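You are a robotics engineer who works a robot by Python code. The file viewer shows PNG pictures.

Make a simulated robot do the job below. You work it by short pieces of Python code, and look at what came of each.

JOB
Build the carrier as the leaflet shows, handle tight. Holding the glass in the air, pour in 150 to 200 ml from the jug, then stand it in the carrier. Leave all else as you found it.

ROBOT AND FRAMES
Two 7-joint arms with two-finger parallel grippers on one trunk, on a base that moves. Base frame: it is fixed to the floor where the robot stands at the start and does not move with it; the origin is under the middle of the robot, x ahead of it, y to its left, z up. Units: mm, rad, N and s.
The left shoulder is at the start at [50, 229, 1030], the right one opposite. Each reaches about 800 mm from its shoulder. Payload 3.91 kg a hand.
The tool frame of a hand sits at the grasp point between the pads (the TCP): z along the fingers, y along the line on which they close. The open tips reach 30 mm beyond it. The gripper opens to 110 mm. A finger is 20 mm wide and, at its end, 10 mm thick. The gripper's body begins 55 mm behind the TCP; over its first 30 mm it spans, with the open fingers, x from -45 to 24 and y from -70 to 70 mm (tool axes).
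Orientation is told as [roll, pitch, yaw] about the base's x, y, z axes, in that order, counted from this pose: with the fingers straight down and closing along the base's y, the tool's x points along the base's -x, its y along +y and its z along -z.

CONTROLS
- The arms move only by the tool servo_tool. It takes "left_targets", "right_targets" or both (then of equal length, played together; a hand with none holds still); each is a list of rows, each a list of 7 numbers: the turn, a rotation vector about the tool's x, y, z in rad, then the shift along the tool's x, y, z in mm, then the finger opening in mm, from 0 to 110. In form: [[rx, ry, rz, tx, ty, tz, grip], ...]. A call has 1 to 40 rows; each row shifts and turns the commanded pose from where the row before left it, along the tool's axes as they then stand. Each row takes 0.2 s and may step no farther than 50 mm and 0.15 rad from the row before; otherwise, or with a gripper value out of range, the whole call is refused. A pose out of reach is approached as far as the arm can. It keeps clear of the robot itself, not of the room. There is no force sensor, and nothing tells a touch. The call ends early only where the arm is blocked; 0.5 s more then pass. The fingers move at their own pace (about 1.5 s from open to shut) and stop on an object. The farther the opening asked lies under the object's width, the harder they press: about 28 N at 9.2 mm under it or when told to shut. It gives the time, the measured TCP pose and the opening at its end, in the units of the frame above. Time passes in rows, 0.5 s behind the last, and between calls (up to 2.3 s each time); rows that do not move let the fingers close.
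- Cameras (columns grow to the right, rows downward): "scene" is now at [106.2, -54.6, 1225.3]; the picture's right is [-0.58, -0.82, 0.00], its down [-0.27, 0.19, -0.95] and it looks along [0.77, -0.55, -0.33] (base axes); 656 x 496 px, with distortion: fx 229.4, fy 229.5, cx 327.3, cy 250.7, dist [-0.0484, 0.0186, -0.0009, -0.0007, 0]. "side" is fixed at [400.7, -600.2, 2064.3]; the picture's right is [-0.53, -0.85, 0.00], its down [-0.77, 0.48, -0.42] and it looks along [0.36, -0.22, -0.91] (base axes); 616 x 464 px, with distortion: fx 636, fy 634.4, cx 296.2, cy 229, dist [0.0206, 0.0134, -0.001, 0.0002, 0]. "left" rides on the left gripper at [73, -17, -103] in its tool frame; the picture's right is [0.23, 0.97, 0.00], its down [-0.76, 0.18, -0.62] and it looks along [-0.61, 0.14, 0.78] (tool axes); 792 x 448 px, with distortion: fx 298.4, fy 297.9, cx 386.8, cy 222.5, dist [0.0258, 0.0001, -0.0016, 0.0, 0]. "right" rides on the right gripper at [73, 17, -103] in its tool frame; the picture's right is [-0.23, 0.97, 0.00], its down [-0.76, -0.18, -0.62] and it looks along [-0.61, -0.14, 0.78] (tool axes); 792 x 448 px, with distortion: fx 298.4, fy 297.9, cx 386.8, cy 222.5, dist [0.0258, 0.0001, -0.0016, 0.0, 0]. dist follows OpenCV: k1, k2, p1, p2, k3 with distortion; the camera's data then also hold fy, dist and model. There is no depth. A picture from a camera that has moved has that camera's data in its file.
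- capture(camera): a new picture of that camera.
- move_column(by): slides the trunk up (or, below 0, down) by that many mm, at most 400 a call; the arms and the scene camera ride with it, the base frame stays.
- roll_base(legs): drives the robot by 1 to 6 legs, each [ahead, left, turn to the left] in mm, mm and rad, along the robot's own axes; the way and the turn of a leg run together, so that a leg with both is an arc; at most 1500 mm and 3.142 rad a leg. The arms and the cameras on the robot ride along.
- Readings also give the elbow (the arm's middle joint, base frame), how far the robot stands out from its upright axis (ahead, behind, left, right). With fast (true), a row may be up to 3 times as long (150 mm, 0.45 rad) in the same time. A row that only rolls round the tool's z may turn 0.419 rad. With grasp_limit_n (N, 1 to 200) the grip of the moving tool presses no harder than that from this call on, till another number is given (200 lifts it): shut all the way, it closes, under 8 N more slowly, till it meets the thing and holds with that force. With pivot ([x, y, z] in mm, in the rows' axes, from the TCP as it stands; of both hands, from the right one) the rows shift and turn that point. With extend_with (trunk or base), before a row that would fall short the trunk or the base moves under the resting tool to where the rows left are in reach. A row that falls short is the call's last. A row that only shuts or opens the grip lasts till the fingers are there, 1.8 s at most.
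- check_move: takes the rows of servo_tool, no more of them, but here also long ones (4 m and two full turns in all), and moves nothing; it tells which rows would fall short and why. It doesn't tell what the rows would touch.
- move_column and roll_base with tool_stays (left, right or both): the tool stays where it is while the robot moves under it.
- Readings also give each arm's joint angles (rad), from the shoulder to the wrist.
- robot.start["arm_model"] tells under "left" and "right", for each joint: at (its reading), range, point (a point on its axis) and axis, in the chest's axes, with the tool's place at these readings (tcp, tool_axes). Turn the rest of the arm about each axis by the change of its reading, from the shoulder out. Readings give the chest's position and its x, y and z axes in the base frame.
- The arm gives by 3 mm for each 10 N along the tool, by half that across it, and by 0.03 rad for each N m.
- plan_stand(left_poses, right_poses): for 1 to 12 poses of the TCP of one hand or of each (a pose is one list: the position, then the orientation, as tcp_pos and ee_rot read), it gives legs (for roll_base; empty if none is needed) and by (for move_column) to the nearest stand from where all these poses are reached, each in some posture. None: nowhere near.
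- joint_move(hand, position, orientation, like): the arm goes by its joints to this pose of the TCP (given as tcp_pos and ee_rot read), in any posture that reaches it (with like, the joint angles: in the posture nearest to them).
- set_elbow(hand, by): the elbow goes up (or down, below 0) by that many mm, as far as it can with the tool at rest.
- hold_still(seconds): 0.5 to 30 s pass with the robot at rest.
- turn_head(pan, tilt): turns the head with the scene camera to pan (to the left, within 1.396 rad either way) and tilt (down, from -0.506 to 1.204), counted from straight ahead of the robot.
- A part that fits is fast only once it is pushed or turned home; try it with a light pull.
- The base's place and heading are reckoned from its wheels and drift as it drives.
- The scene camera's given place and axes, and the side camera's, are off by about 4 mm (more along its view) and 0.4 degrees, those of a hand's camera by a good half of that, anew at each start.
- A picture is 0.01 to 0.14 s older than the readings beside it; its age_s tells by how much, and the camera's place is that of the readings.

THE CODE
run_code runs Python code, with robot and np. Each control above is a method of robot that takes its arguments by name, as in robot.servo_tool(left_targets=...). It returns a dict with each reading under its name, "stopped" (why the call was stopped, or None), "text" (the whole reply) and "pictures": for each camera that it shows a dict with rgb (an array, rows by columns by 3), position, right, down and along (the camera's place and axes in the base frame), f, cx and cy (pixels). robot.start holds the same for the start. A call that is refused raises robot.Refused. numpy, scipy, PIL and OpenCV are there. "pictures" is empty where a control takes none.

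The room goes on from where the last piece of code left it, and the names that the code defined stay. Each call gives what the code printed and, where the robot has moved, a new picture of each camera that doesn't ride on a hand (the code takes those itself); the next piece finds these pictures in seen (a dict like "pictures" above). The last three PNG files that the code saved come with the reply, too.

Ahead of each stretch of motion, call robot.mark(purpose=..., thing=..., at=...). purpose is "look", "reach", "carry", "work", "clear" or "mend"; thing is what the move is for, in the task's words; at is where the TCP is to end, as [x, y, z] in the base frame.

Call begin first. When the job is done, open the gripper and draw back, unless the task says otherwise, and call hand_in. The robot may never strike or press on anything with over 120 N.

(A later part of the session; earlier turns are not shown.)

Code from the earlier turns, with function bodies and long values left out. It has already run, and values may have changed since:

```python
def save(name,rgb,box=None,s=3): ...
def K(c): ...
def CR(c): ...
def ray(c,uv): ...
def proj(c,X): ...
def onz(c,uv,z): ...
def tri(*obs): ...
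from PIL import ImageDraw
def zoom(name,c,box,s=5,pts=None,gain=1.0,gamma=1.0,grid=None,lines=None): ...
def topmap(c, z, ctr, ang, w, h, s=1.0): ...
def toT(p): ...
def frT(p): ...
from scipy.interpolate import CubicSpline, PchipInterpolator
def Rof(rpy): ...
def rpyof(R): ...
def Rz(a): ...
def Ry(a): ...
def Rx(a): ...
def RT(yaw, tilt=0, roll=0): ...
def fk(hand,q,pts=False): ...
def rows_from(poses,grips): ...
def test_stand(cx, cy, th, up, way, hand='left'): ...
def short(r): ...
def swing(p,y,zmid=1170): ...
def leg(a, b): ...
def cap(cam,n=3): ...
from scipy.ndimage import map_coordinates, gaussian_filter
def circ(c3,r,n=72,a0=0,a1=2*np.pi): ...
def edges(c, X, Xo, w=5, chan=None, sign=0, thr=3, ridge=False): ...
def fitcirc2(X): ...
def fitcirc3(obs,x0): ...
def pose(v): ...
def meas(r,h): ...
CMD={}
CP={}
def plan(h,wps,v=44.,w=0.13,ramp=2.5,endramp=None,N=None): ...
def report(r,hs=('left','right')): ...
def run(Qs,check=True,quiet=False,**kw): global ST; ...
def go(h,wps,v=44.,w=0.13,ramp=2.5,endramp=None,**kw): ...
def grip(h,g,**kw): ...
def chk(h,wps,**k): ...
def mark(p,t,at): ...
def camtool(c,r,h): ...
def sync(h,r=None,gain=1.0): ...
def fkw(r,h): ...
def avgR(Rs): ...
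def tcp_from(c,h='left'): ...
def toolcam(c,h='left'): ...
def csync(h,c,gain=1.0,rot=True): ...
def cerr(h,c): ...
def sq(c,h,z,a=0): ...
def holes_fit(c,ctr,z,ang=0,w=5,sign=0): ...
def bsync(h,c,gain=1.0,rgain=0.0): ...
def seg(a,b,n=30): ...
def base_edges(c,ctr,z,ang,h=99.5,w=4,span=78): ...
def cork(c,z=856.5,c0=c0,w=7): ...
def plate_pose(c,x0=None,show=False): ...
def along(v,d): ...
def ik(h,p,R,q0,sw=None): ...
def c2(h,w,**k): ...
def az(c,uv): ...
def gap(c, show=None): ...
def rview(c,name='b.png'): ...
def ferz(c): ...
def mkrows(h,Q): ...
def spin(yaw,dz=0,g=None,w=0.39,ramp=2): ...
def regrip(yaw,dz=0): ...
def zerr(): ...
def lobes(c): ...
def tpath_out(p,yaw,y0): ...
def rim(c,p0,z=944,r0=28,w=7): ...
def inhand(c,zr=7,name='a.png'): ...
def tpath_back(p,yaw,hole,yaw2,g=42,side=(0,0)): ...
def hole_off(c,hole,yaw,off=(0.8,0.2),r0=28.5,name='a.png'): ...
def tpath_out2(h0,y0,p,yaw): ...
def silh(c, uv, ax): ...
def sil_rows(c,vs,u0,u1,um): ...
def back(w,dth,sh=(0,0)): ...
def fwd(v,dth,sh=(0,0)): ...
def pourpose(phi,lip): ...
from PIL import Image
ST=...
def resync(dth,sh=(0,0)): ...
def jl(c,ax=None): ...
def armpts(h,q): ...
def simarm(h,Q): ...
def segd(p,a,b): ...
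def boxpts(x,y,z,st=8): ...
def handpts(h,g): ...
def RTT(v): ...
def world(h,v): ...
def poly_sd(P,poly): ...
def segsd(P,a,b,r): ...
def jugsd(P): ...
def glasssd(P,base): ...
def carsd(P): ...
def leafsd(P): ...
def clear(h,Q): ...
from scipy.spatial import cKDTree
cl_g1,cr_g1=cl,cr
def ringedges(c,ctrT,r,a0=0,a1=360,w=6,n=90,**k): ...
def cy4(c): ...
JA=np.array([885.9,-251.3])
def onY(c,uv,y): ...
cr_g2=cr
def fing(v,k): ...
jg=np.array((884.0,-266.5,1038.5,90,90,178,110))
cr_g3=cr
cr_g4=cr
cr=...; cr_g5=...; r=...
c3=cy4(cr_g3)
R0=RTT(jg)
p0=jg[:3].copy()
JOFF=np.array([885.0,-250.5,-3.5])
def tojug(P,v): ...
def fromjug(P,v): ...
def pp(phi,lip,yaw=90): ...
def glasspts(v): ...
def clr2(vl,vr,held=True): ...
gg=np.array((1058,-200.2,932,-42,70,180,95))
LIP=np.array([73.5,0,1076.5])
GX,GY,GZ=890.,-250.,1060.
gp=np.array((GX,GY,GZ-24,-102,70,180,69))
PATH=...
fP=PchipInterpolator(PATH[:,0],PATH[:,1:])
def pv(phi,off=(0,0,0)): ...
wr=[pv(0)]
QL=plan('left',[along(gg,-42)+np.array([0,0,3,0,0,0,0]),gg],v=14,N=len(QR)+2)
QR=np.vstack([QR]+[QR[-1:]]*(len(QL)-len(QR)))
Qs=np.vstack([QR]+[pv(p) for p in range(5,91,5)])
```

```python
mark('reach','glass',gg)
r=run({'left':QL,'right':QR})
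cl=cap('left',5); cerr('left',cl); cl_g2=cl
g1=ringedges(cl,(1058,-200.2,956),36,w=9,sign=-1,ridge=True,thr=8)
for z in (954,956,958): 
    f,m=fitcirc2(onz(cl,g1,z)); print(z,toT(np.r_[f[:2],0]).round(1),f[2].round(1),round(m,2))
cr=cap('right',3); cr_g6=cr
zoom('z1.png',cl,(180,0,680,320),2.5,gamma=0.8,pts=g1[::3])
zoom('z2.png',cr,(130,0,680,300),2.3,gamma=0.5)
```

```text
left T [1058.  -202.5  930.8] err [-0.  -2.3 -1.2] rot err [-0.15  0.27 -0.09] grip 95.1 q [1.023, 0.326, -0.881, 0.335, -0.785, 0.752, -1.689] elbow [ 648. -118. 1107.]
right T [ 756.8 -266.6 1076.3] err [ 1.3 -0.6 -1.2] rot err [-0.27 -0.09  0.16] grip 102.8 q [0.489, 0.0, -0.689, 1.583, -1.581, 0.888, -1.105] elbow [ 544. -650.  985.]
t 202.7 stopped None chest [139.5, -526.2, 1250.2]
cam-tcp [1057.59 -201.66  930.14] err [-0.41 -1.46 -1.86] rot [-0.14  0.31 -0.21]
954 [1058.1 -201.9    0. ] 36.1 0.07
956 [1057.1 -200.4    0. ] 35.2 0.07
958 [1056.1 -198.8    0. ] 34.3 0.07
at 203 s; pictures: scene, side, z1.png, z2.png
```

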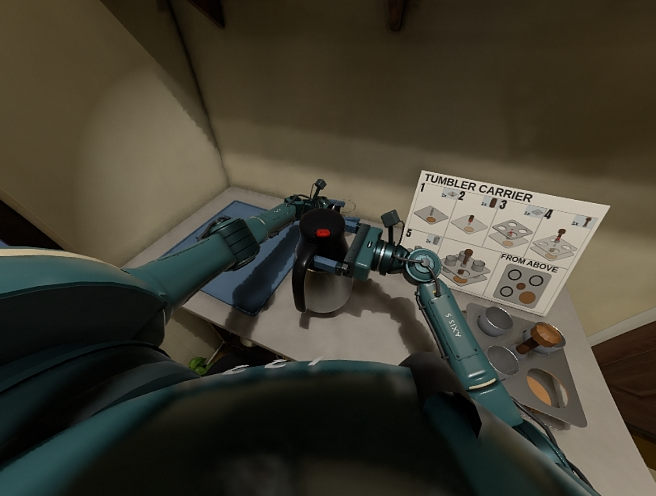

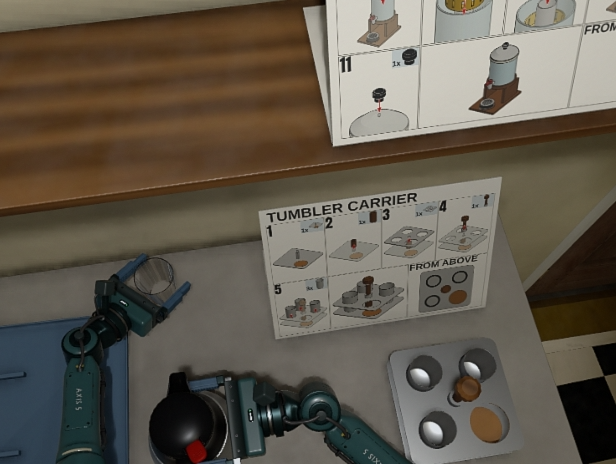

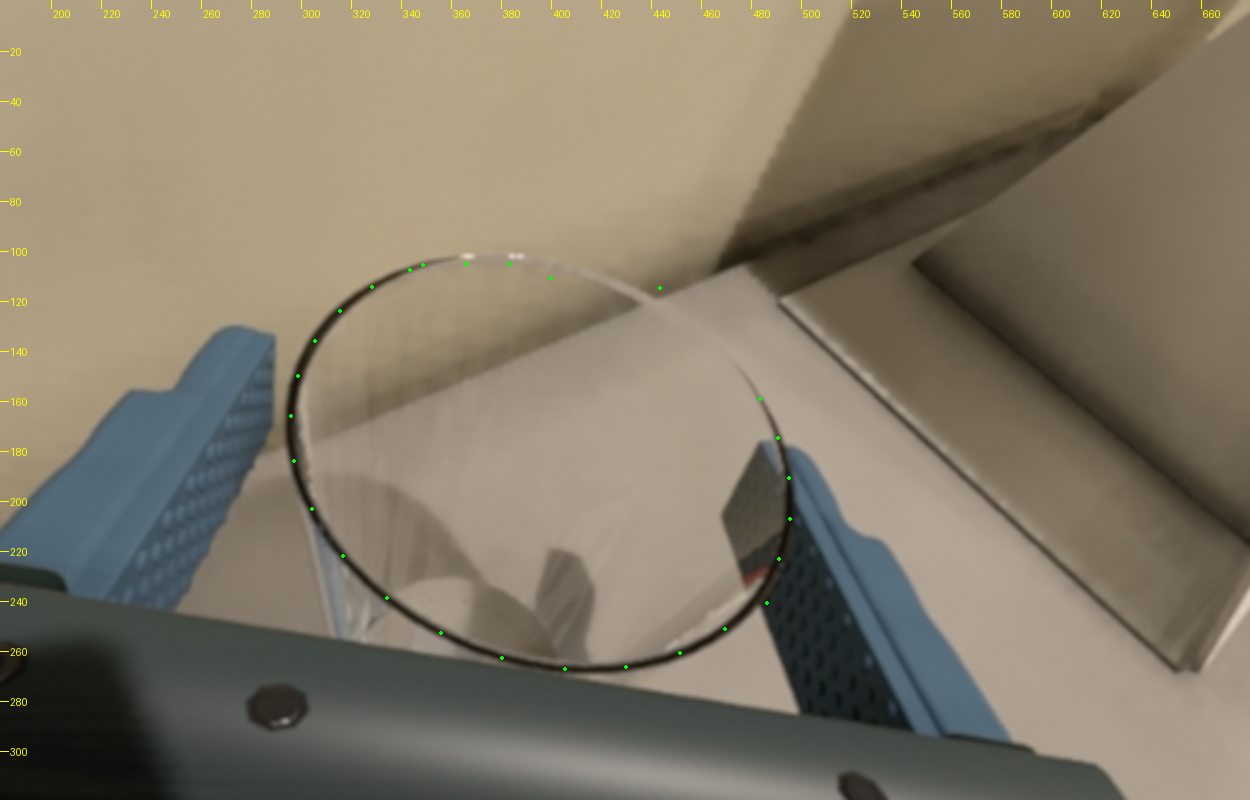

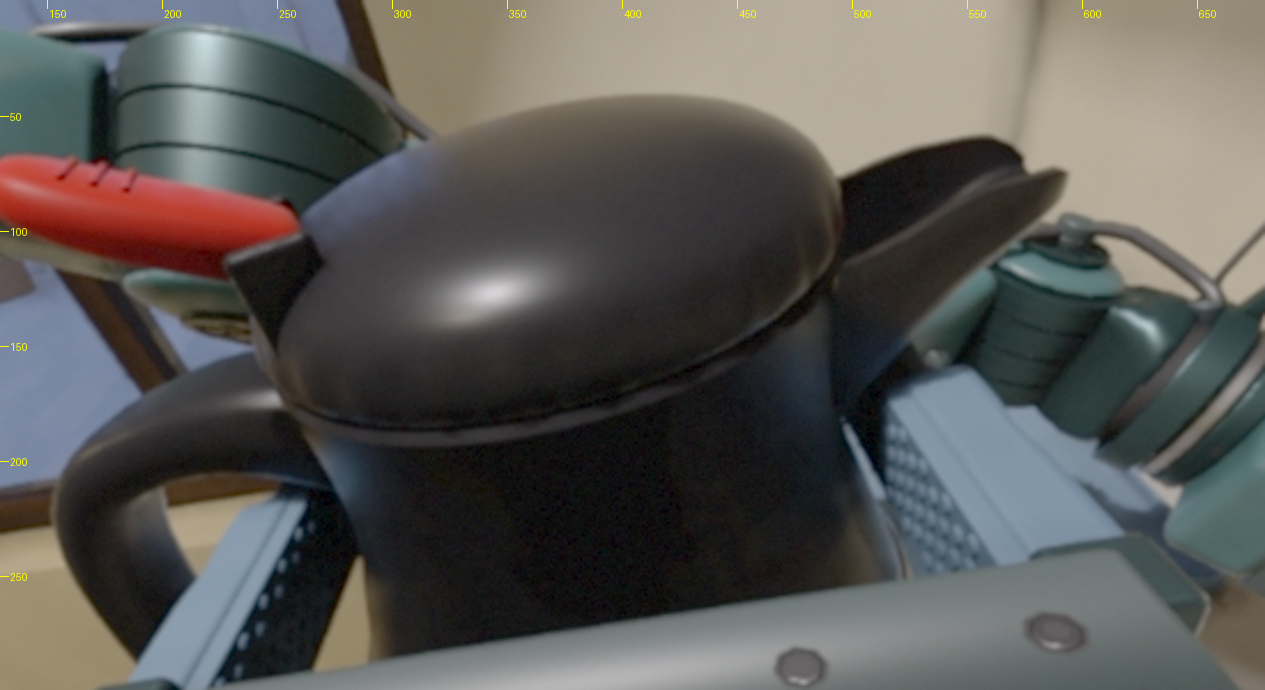

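```python
r=grip('left',63)
gw=ST['left_grip_width']
if 65<gw<75:
    CP['left']=(CP['left'][0]+frT(np.array([-0.3,-1.5,-1.5])),CP['left'][1])
    gp=np.array((GX,GY,GZ-24,-102,70,180,63))
    w=[(1054,-197,962,-43,70,180,63),(1020,-195,1010,-62,70,180,63),(950,-228,1034,-90,70,180,63),gp]
    QL=plan('left',w,v=26,w=0.11)
    print(len(QL),np.min([clr2(a,np.r_[CMD['right'],85]) for a in QL],0))
    mark('carry','glass',gp)
    r=run({'left':QL})
    cl=cap('left',5); cerr('left',cl); cl_p0=cl
    cr=cap('right',3); cr_p0=cr
    zoom('z1.png',cl,(0,0,792,448),1.6,gamma=0.8)
    zoom('z2.png',cr,(0,0,792,448),1.6,gamma=0.7)
```

```text
left T [1059.1 -201.2  929.4] err [ 1.1 -1.  -2.6] rot err [-0.23  0.33 -0.19] grip 69.7 q [1.028, 0.323, -0.881, 0.323, -0.784, 0.757, -1.693] elbow [ 648. -117. 1108.]
t 203.5 stopped None chest [139.4, -526.1, 1250.2]
14 [30 20 40 39]
left T [ 891.8 -249.5 1035.4] err [ 1.8  0.5 -0.6] rot err [-0.25  0.27 -0.04] grip 69.7 q [1.087, 0.571, -1.014, 0.817, -0.827, 1.595, -1.665] elbow [ 630.  -49. 1137.]
t 206.9 stopped None chest [139.7, -526.3, 1250.2]
cam-tcp [ 890.04 -248.57 1035.23] err [ 0.04  1.43 -0.77] rot [-0.25  0.22 -0.11]
at 207 s; pictures: scene, side, z1.png, z2.png
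```

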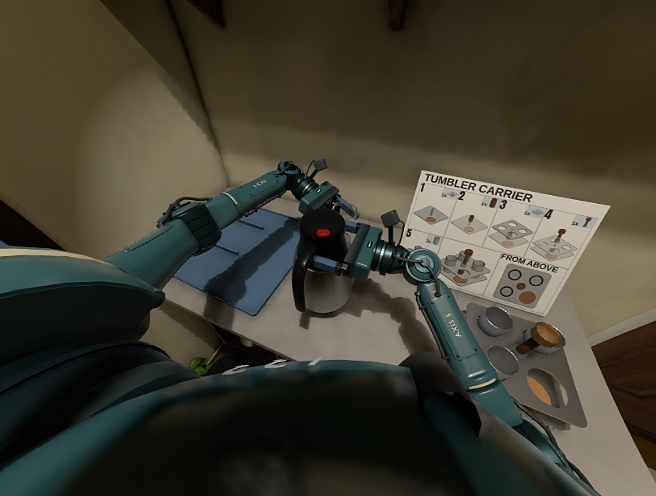

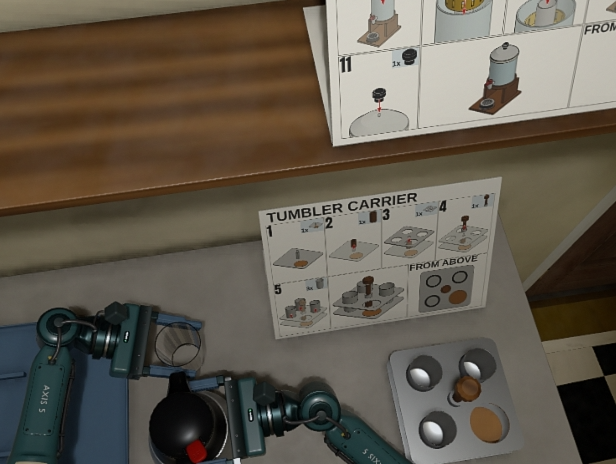

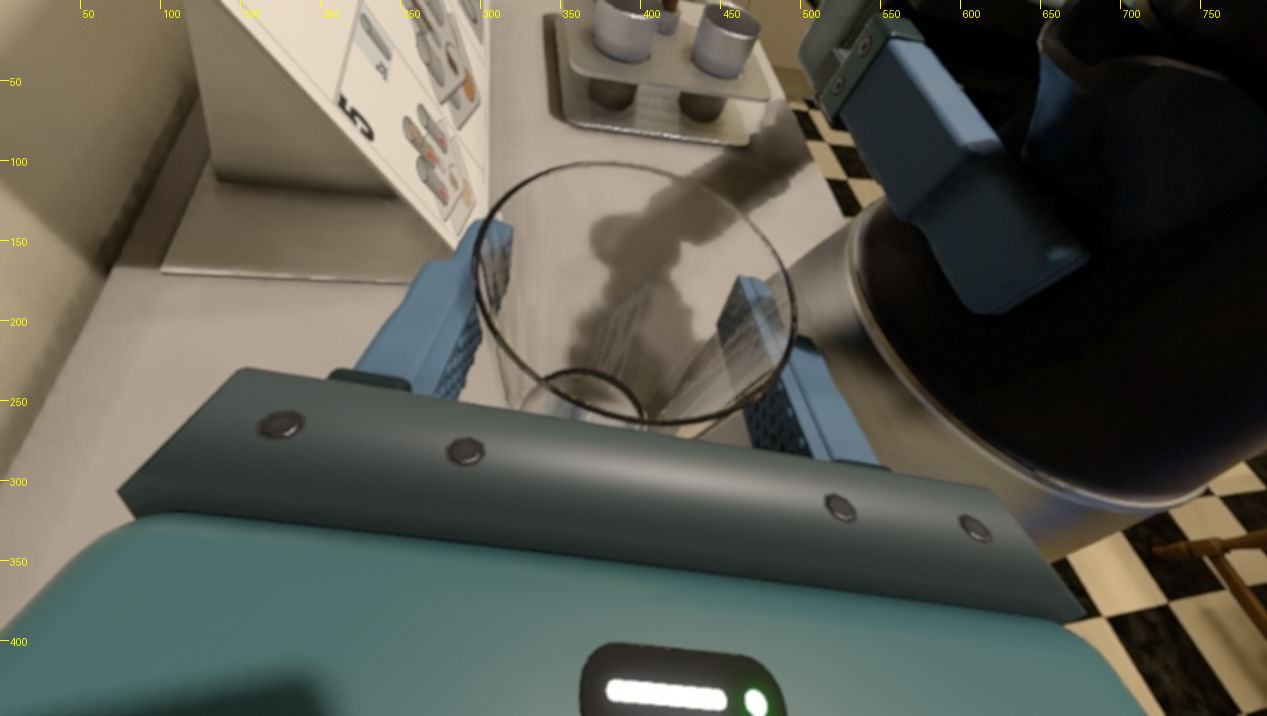

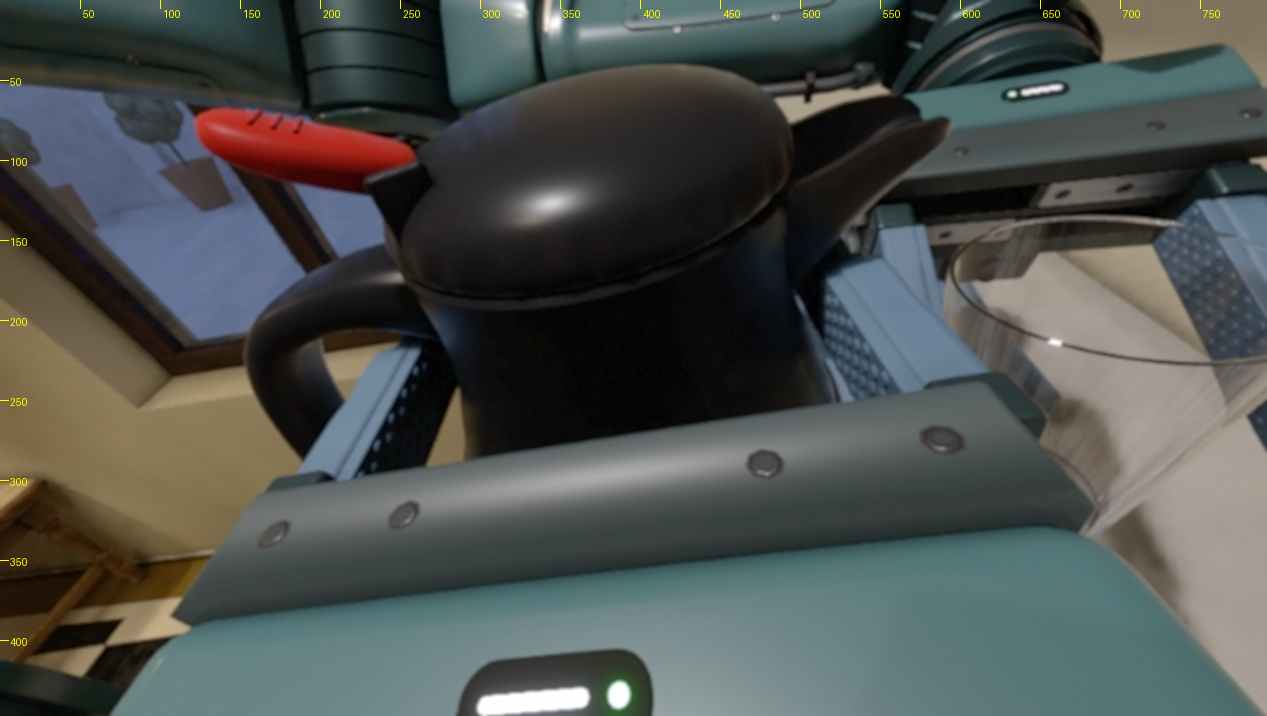

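```python
PHI=0.; OFF=np.zeros(3)
def tiltrows(phi1,n,ease=True):
    t=np.arange(1,n+1)/n; s=(1-np.cos(np.pi*t))/2 if ease else t
    return np.array([pv(PHI+(phi1-PHI)*x,OFF) for x in s])
def tilt(phi1,n,ease=True,hold=0,quiet=True,check=False):
    global PHI
    Q=tiltrows(phi1,n,ease)
    if hold: Q=np.vstack([Q]+[Q[-1:]]*hold)
    r=run({'right':Q},check=check,quiet=quiet); PHI=phi1; return r
mark('work','jug',pv(60))
r=tilt(32,12,quiet=False,check=True)
cl=cap('left',3); cr=cap('right',3); cerr('right',cr)
lipT=fromjug(LIP,CMD['right'])
zoom('z1.png',cl,(200,0,792,340),2.1,gamma=0.7,pts=proj(cl,frT(lipT)))
zoom('z2.png',cr,(0,0,792,448),1.6,gamma=0.7,pts=proj(cy4(cr),frT(lipT)))
```

```text
right T [ 795.1 -264.9 1112.7] err [ 0.3  1.1 -1.5] rot err [-0.42 -0.05 -0.02] grip 102.7 q [0.625, -0.037, -0.648, 1.48, -1.552, 0.929, -0.51] elbow [ 580. -635. 1009.]
t 209.6 stopped None chest [139.5, -526.1, 1250.5]
cam-tcp [ 794.69 -266.52 1113.62] err [-0.17 -0.52 -0.58] rot [-0.29 -0.09  0.1 ]
at 210 s; pictures: scene, side, z1.png, z2.png
```

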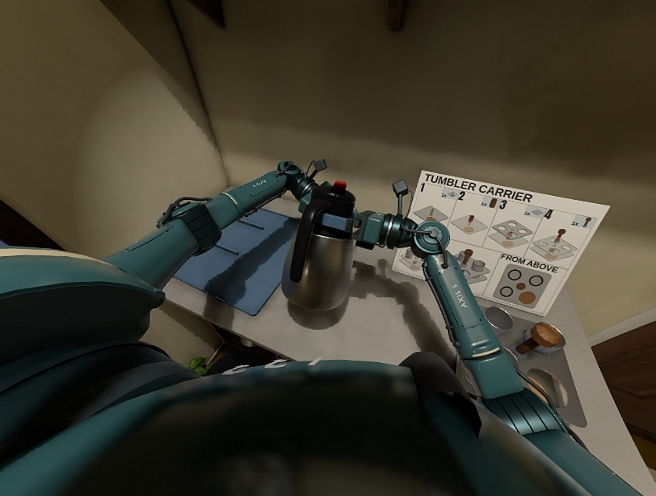

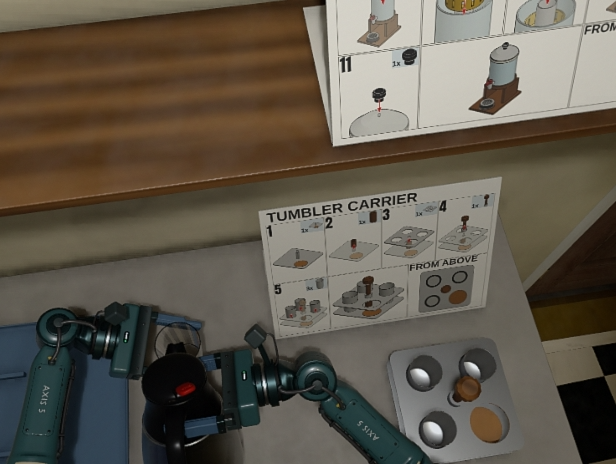

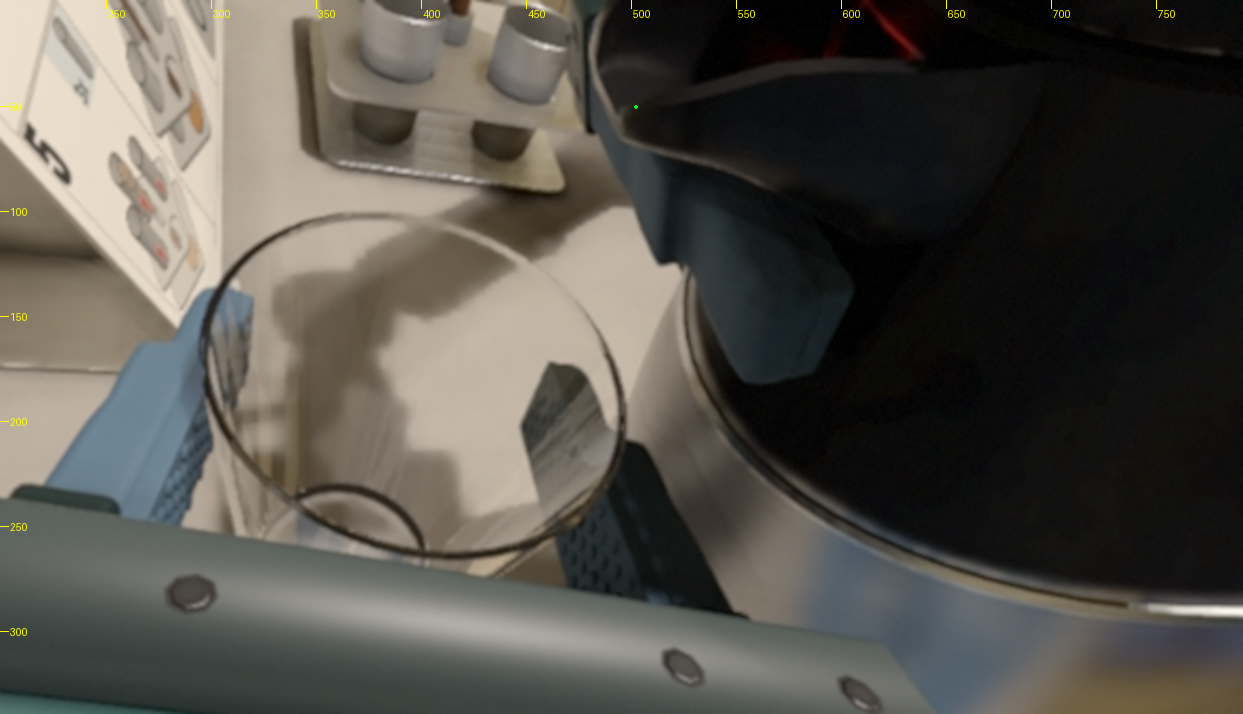

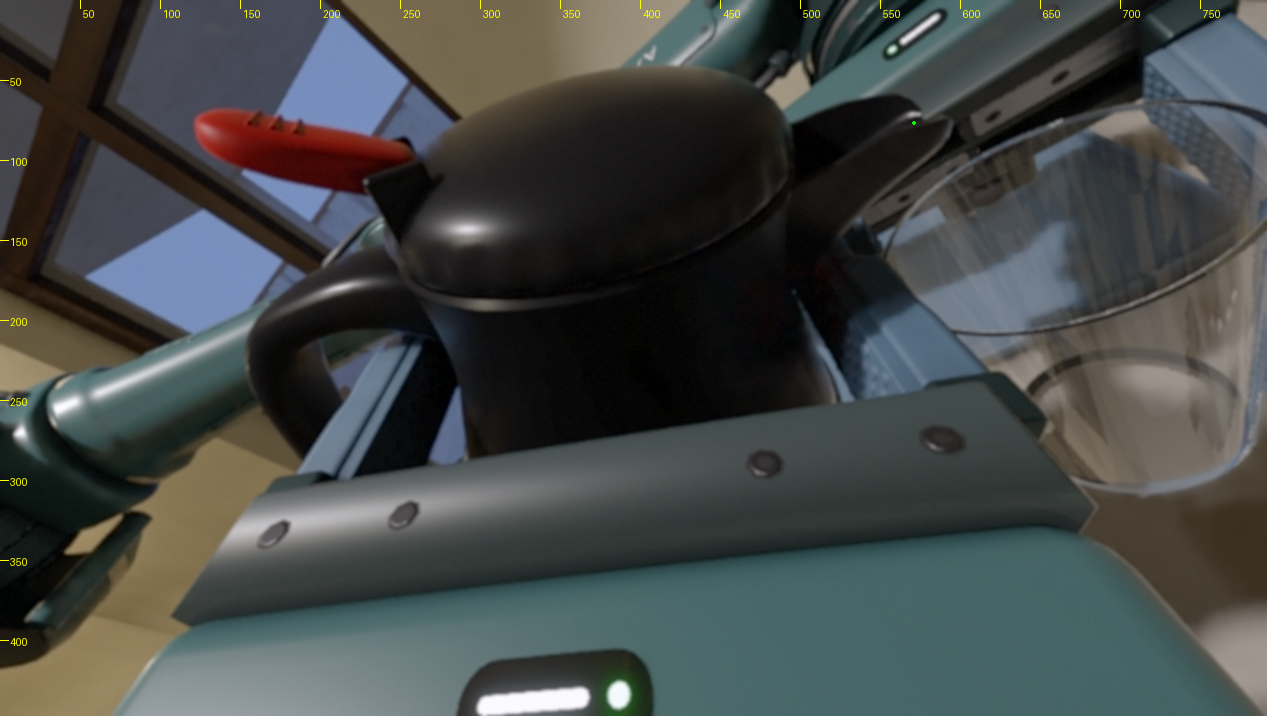

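```python
cl=cap('left',8); cl_p32=cl; cr_p32=cr
zoom('z1.png',cl,(470,0,792,140),4,gamma=0.42)
d=cap('side',5); zoom('z2.png',d,(120,300,260,464),6,gamma=0.55)
```

```text
at 210 s; pictures: z1.png, z2.png
```

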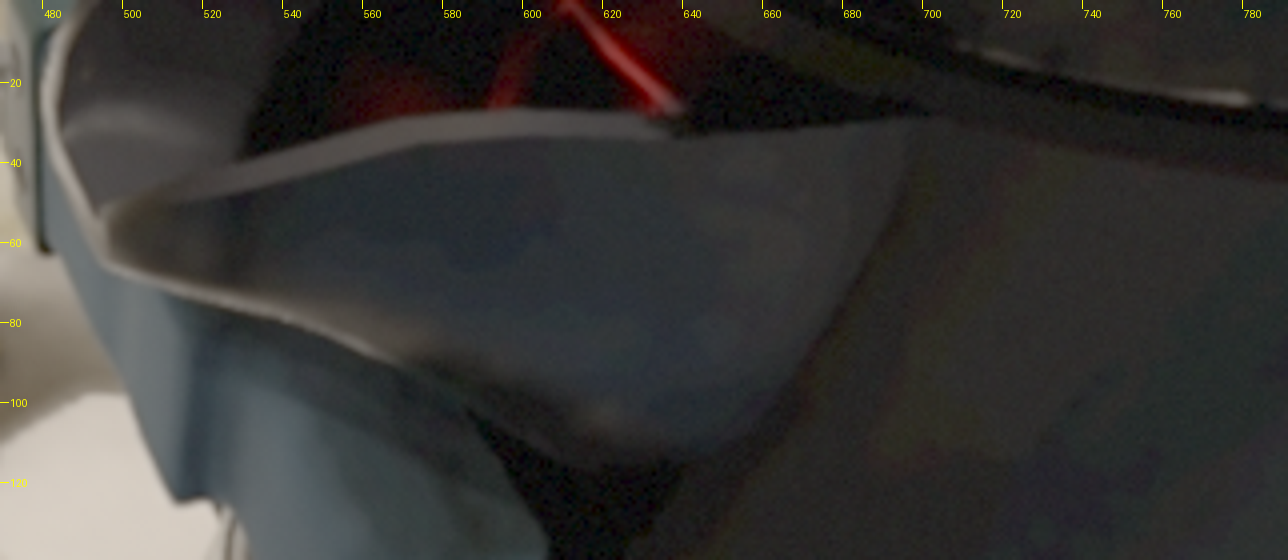

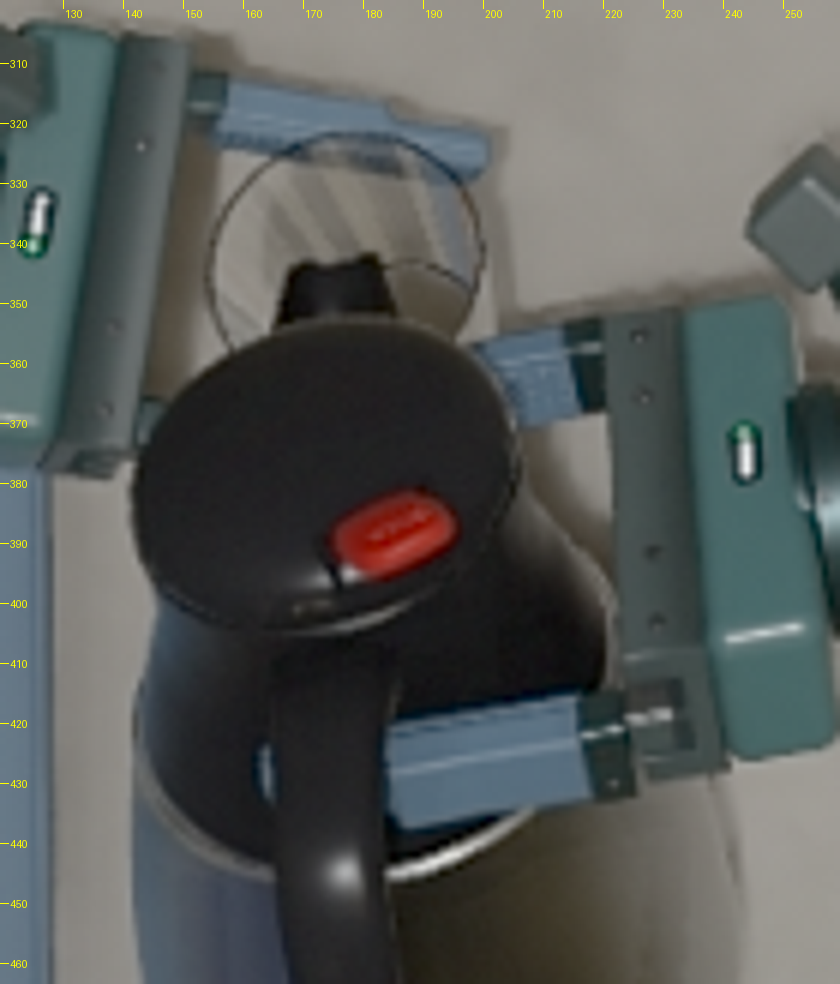

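```python
import cv2
def polymask(pts,shape=(448,792)):
    m=np.zeros(shape,np.uint8); cv2.fillPoly(m,[np.array(pts,np.int32)],1); return m>0
MB=polymask([(335,236),(350,226),(380,226),(402,245),(404,262),(345,255)])
MG=polymask([(340,236),(345,170),(400,125),(455,135),(470,165),(445,190),(440,250),(404,262)])
def dmet(a,b):
    A=gaussian_filter(np.asarray(a['rgb'],float),(1,1,0)); B=gaussian_filter(np.asarray(b['rgb'],float),(1,1,0))
    D=np.abs(A-B).max(2); ch=lambda X:(X-X.mean(2,keepdims=True)); C=np.abs(ch(A)-ch(B)).max(2)
    return round(np.percentile(D[MB],90),1),round(np.percentile(D[MG],98),1),round(np.percentile(C[MG],99),1)
def montage(name,cs,box=(270,20,590,290),s=2,gamma=0.75,labels=None):
    ims=[Image.fromarray(np.clip(255*(np.asarray(c['rgb'],float)/255)**gamma,0,255).astype('uint8')).crop(box).resize((int((box[2]-box[0])*s),int((box[3]-box[1])*s)),Image.BICUBIC) for c in cs]
    k=min(len(ims),2 if len(ims)<=4 else 3); w,h=ims[0].size; M=Image.new('RGB',(w*k,h*((len(ims)+k-1)//k)))
    for i,im in enumerate(ims):
        if labels is not None: ImageDraw.Draw(im).text((5,5),str(labels[i]),fill=(0,255,0))
        M.paste(im,((i%k)*w,(i//k)*h))
    M.save(name)
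LOG=[(PHI,ST['clock'],cl_p32)]
def creep(phis,n=3,thr=(14,45,7)):
    for p in phis:
        r=tilt(p,n,ease=False); c=cap('left',1); m=dmet(LOG[-1][2],c); LOG.append((p,r['clock'],c)); print(p,r['clock'],m,r['right_grip_width'],r['stopped'])
        if any(a>b for a,b in zip(m,thr)) or r['stopped']: break
creep([36,40,44])
montage('z1.png',[l[2] for l in LOG[-4:]],labels=[l[:2] for l in LOG[-4:]])
cr=cap('right',2); zoom('z2.png',cr,(0,0,792,448),1.6,gamma=0.7); report(ST,['right'])
```

```text
36 210.5 (np.float64(3.3), np.float64(12.8), np.float64(0.9)) 102.7 None
40 211.4 (np.float64(3.0), np.float64(17.5), np.float64(1.3)) 102.7 None
44 212.3 (np.float64(4.1), np.float64(25.4), np.float64(1.8)) 102.7 None
right T [ 800.8 -265.2 1117.7] err [ 1.3  0.8 -1.4] rot err [-0.15 -0.01  0.26] grip 102.7 q [0.639, -0.045, -0.634, 1.464, -1.548, 0.942, -0.298] elbow [ 582. -635. 1012.]
t 212.3 stopped None chest [139.6, -526.2, 1250.2]
at 212 s; pictures: scene, side, z1.png, z2.png
```

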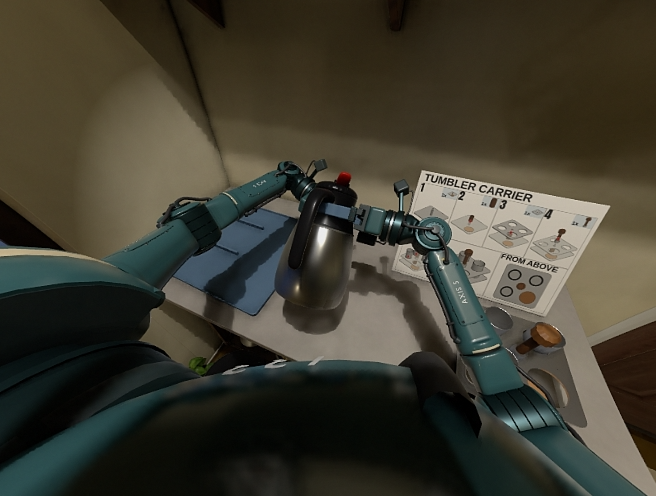

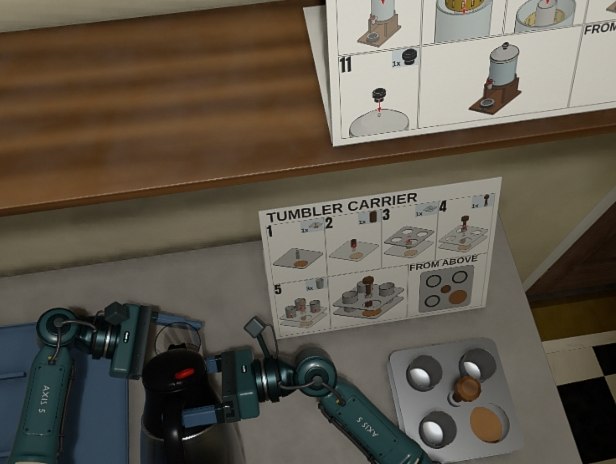

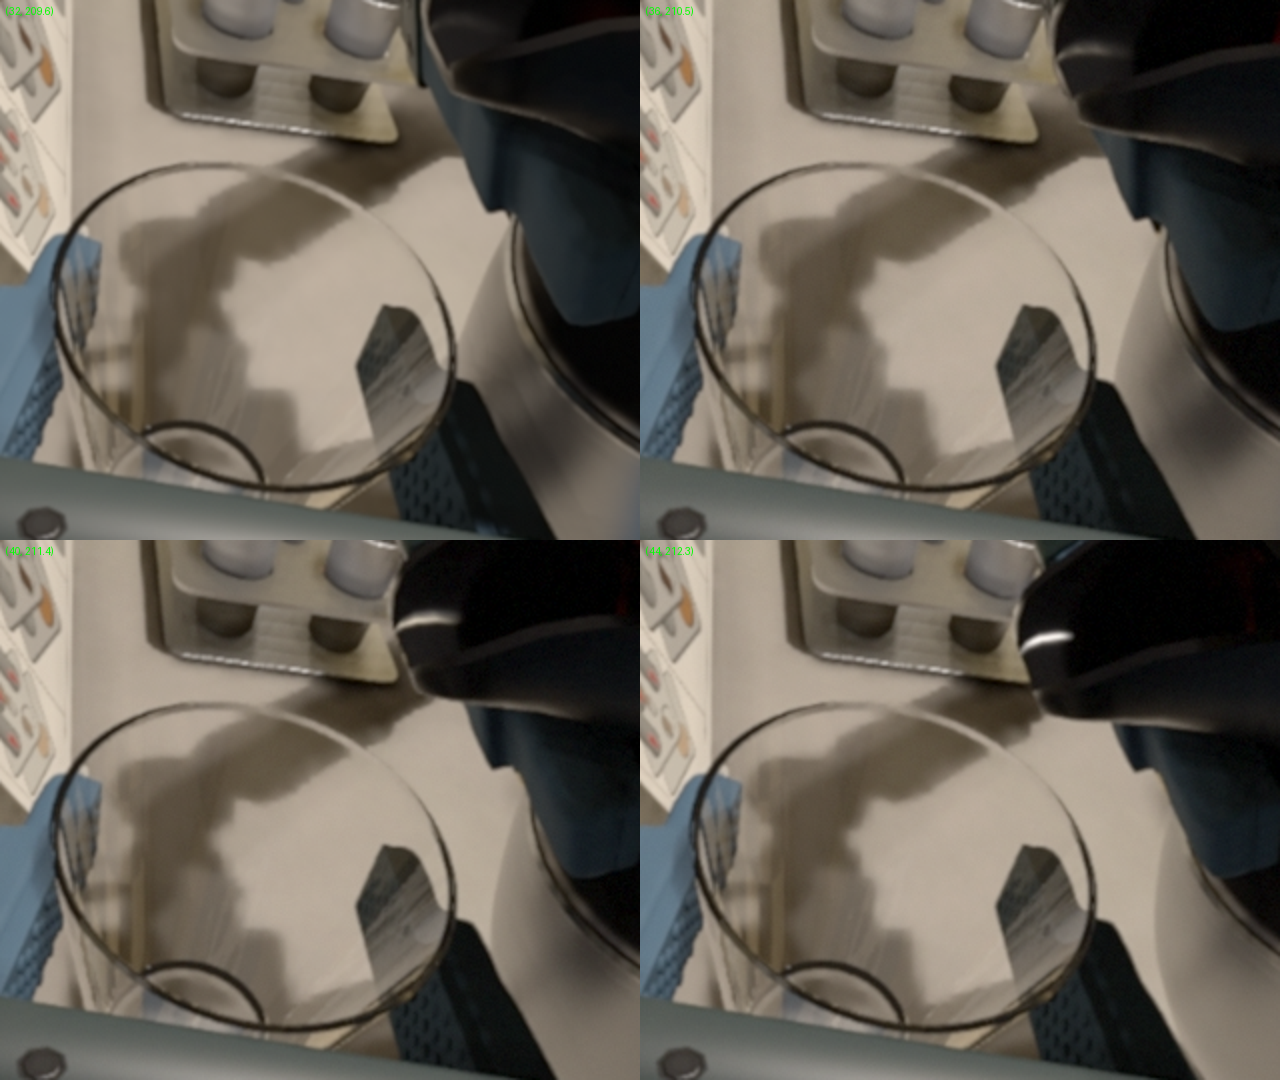

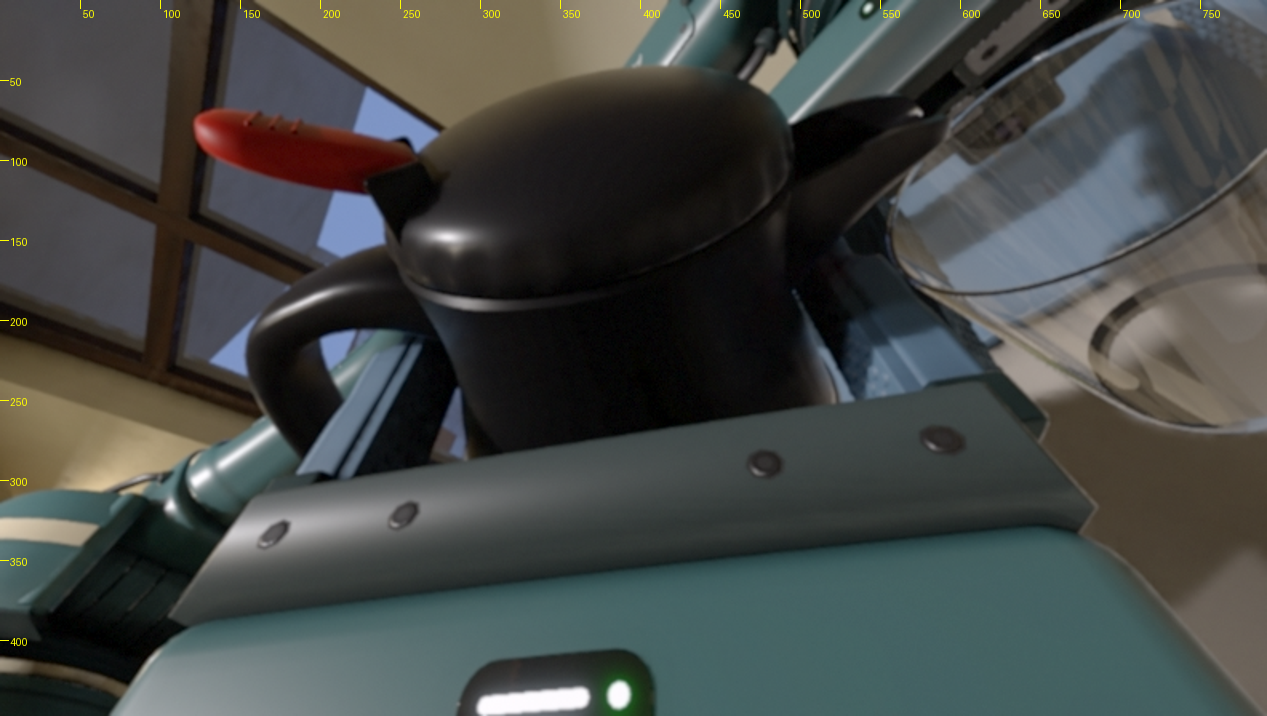

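```python
creep([47.5,51,54.5,58],thr=(10,45,5))
montage('z1.png',[l[2] for l in LOG[-4:]],labels=[l[:2] for l in LOG[-4:]])
cr=cap('right',1); zoom('z2.png',cr,(0,0,792,448),1.6,gamma=0.7); report(ST,['right'])
```

```text
47.5 213.4 (np.float64(8.8), np.float64(29.1), np.float64(2.4)) 102.7 None
51 214.4 (np.float64(10.8), np.float64(16.5), np.float64(1.6)) 102.7 None
right T [ 804.3 -265.5 1121.4] err [ 1.   0.5 -1.1] rot err [-0.29 -0.37  0.17] grip 102.7 q [0.654, -0.047, -0.634, 1.452, -1.543, 0.942, -0.18] elbow [ 583. -633. 1016.]
t 214.4 stopped None chest [139.6, -526.2, 1250.2]
at 214 s; pictures: scene, side, z1.png, z2.png
```

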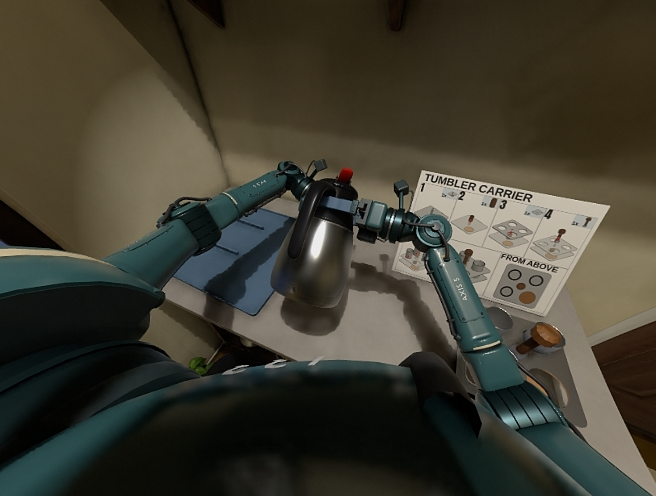

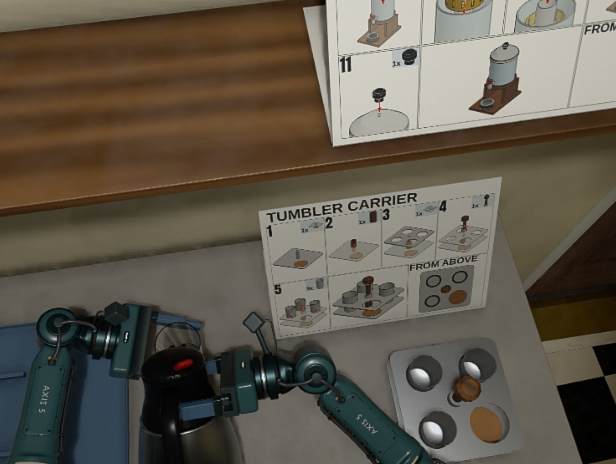

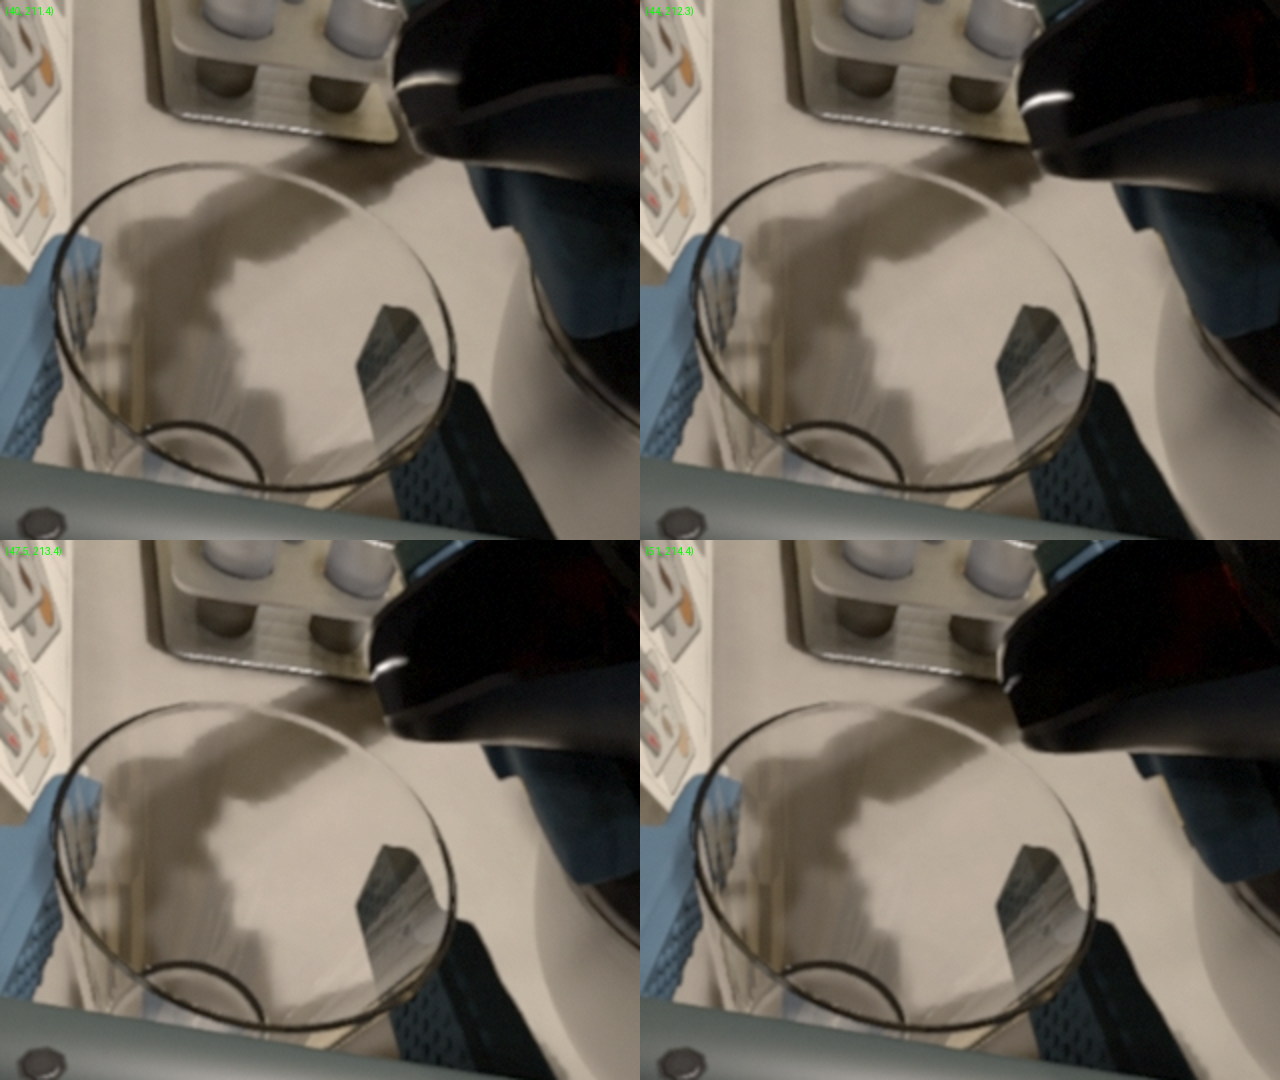

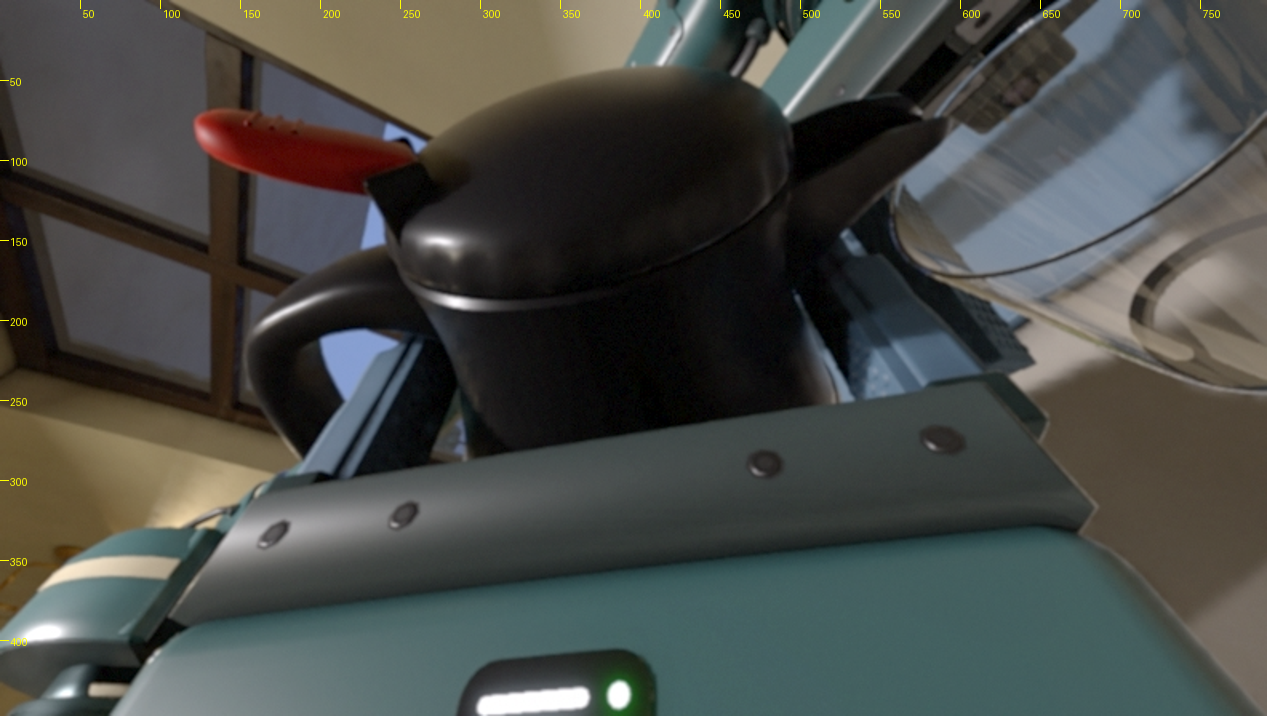

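```python
def nrm(c):
    a=np.asarray(c['rgb'],float); return a/a[20:100,310:330].mean((0,1))*150
MG=polymask([(340,236),(345,170),(390,140),(430,150),(450,165),(443,190),(440,250),(404,262)])
def dmet(a,b):
    A=gaussian_filter(nrm(a),(1,1,0)); B=gaussian_filter(nrm(b),(1,1,0))
    D=np.abs(A-B).max(2); ch=lambda X:(X-X.mean(2,keepdims=True)); C=np.abs(ch(A)-ch(B)).max(2)
    return [round(float(x),1) for x in (np.percentile(D[MB],90),np.percentile(D[MG],98),np.percentile(C[MG],99))]
print([dmet(a[2],b[2]) for a,b in zip(LOG[:-1],LOG[1:])])
creep([54.5,58,61,64],thr=(9,45,5))
montage('z1.png',[l[2] for l in LOG[-4:]],labels=[l[:2] for l in LOG[-4:]])
cr=cap('right',1); zoom('z2.png',cr,(0,0,792,448),1.6,gamma=0.7); report(ST,['right'])
```

```text
[[3.4, 19.0, 1.8], [3.4, 23.6, 2.2], [4.6, 30.0, 2.8], [7.5, 24.9, 2.4], [7.3, 26.7, 2.5]]
54.5 215.3 [10.6, 24.6, 2.3] 102.7 None
right T [ 807.4 -265.4 1123. ] err [ 1.8  0.6 -1.5] rot err [-0.44 -0.09  0.2 ] grip 102.7 q [0.665, -0.047, -0.634, 1.443, -1.538, 0.946, -0.117] elbow [ 591. -635. 1019.]
t 215.3 stopped None chest [139.6, -526.1, 1250.2]
at 215 s; pictures: scene, side, z1.png, z2.png
```

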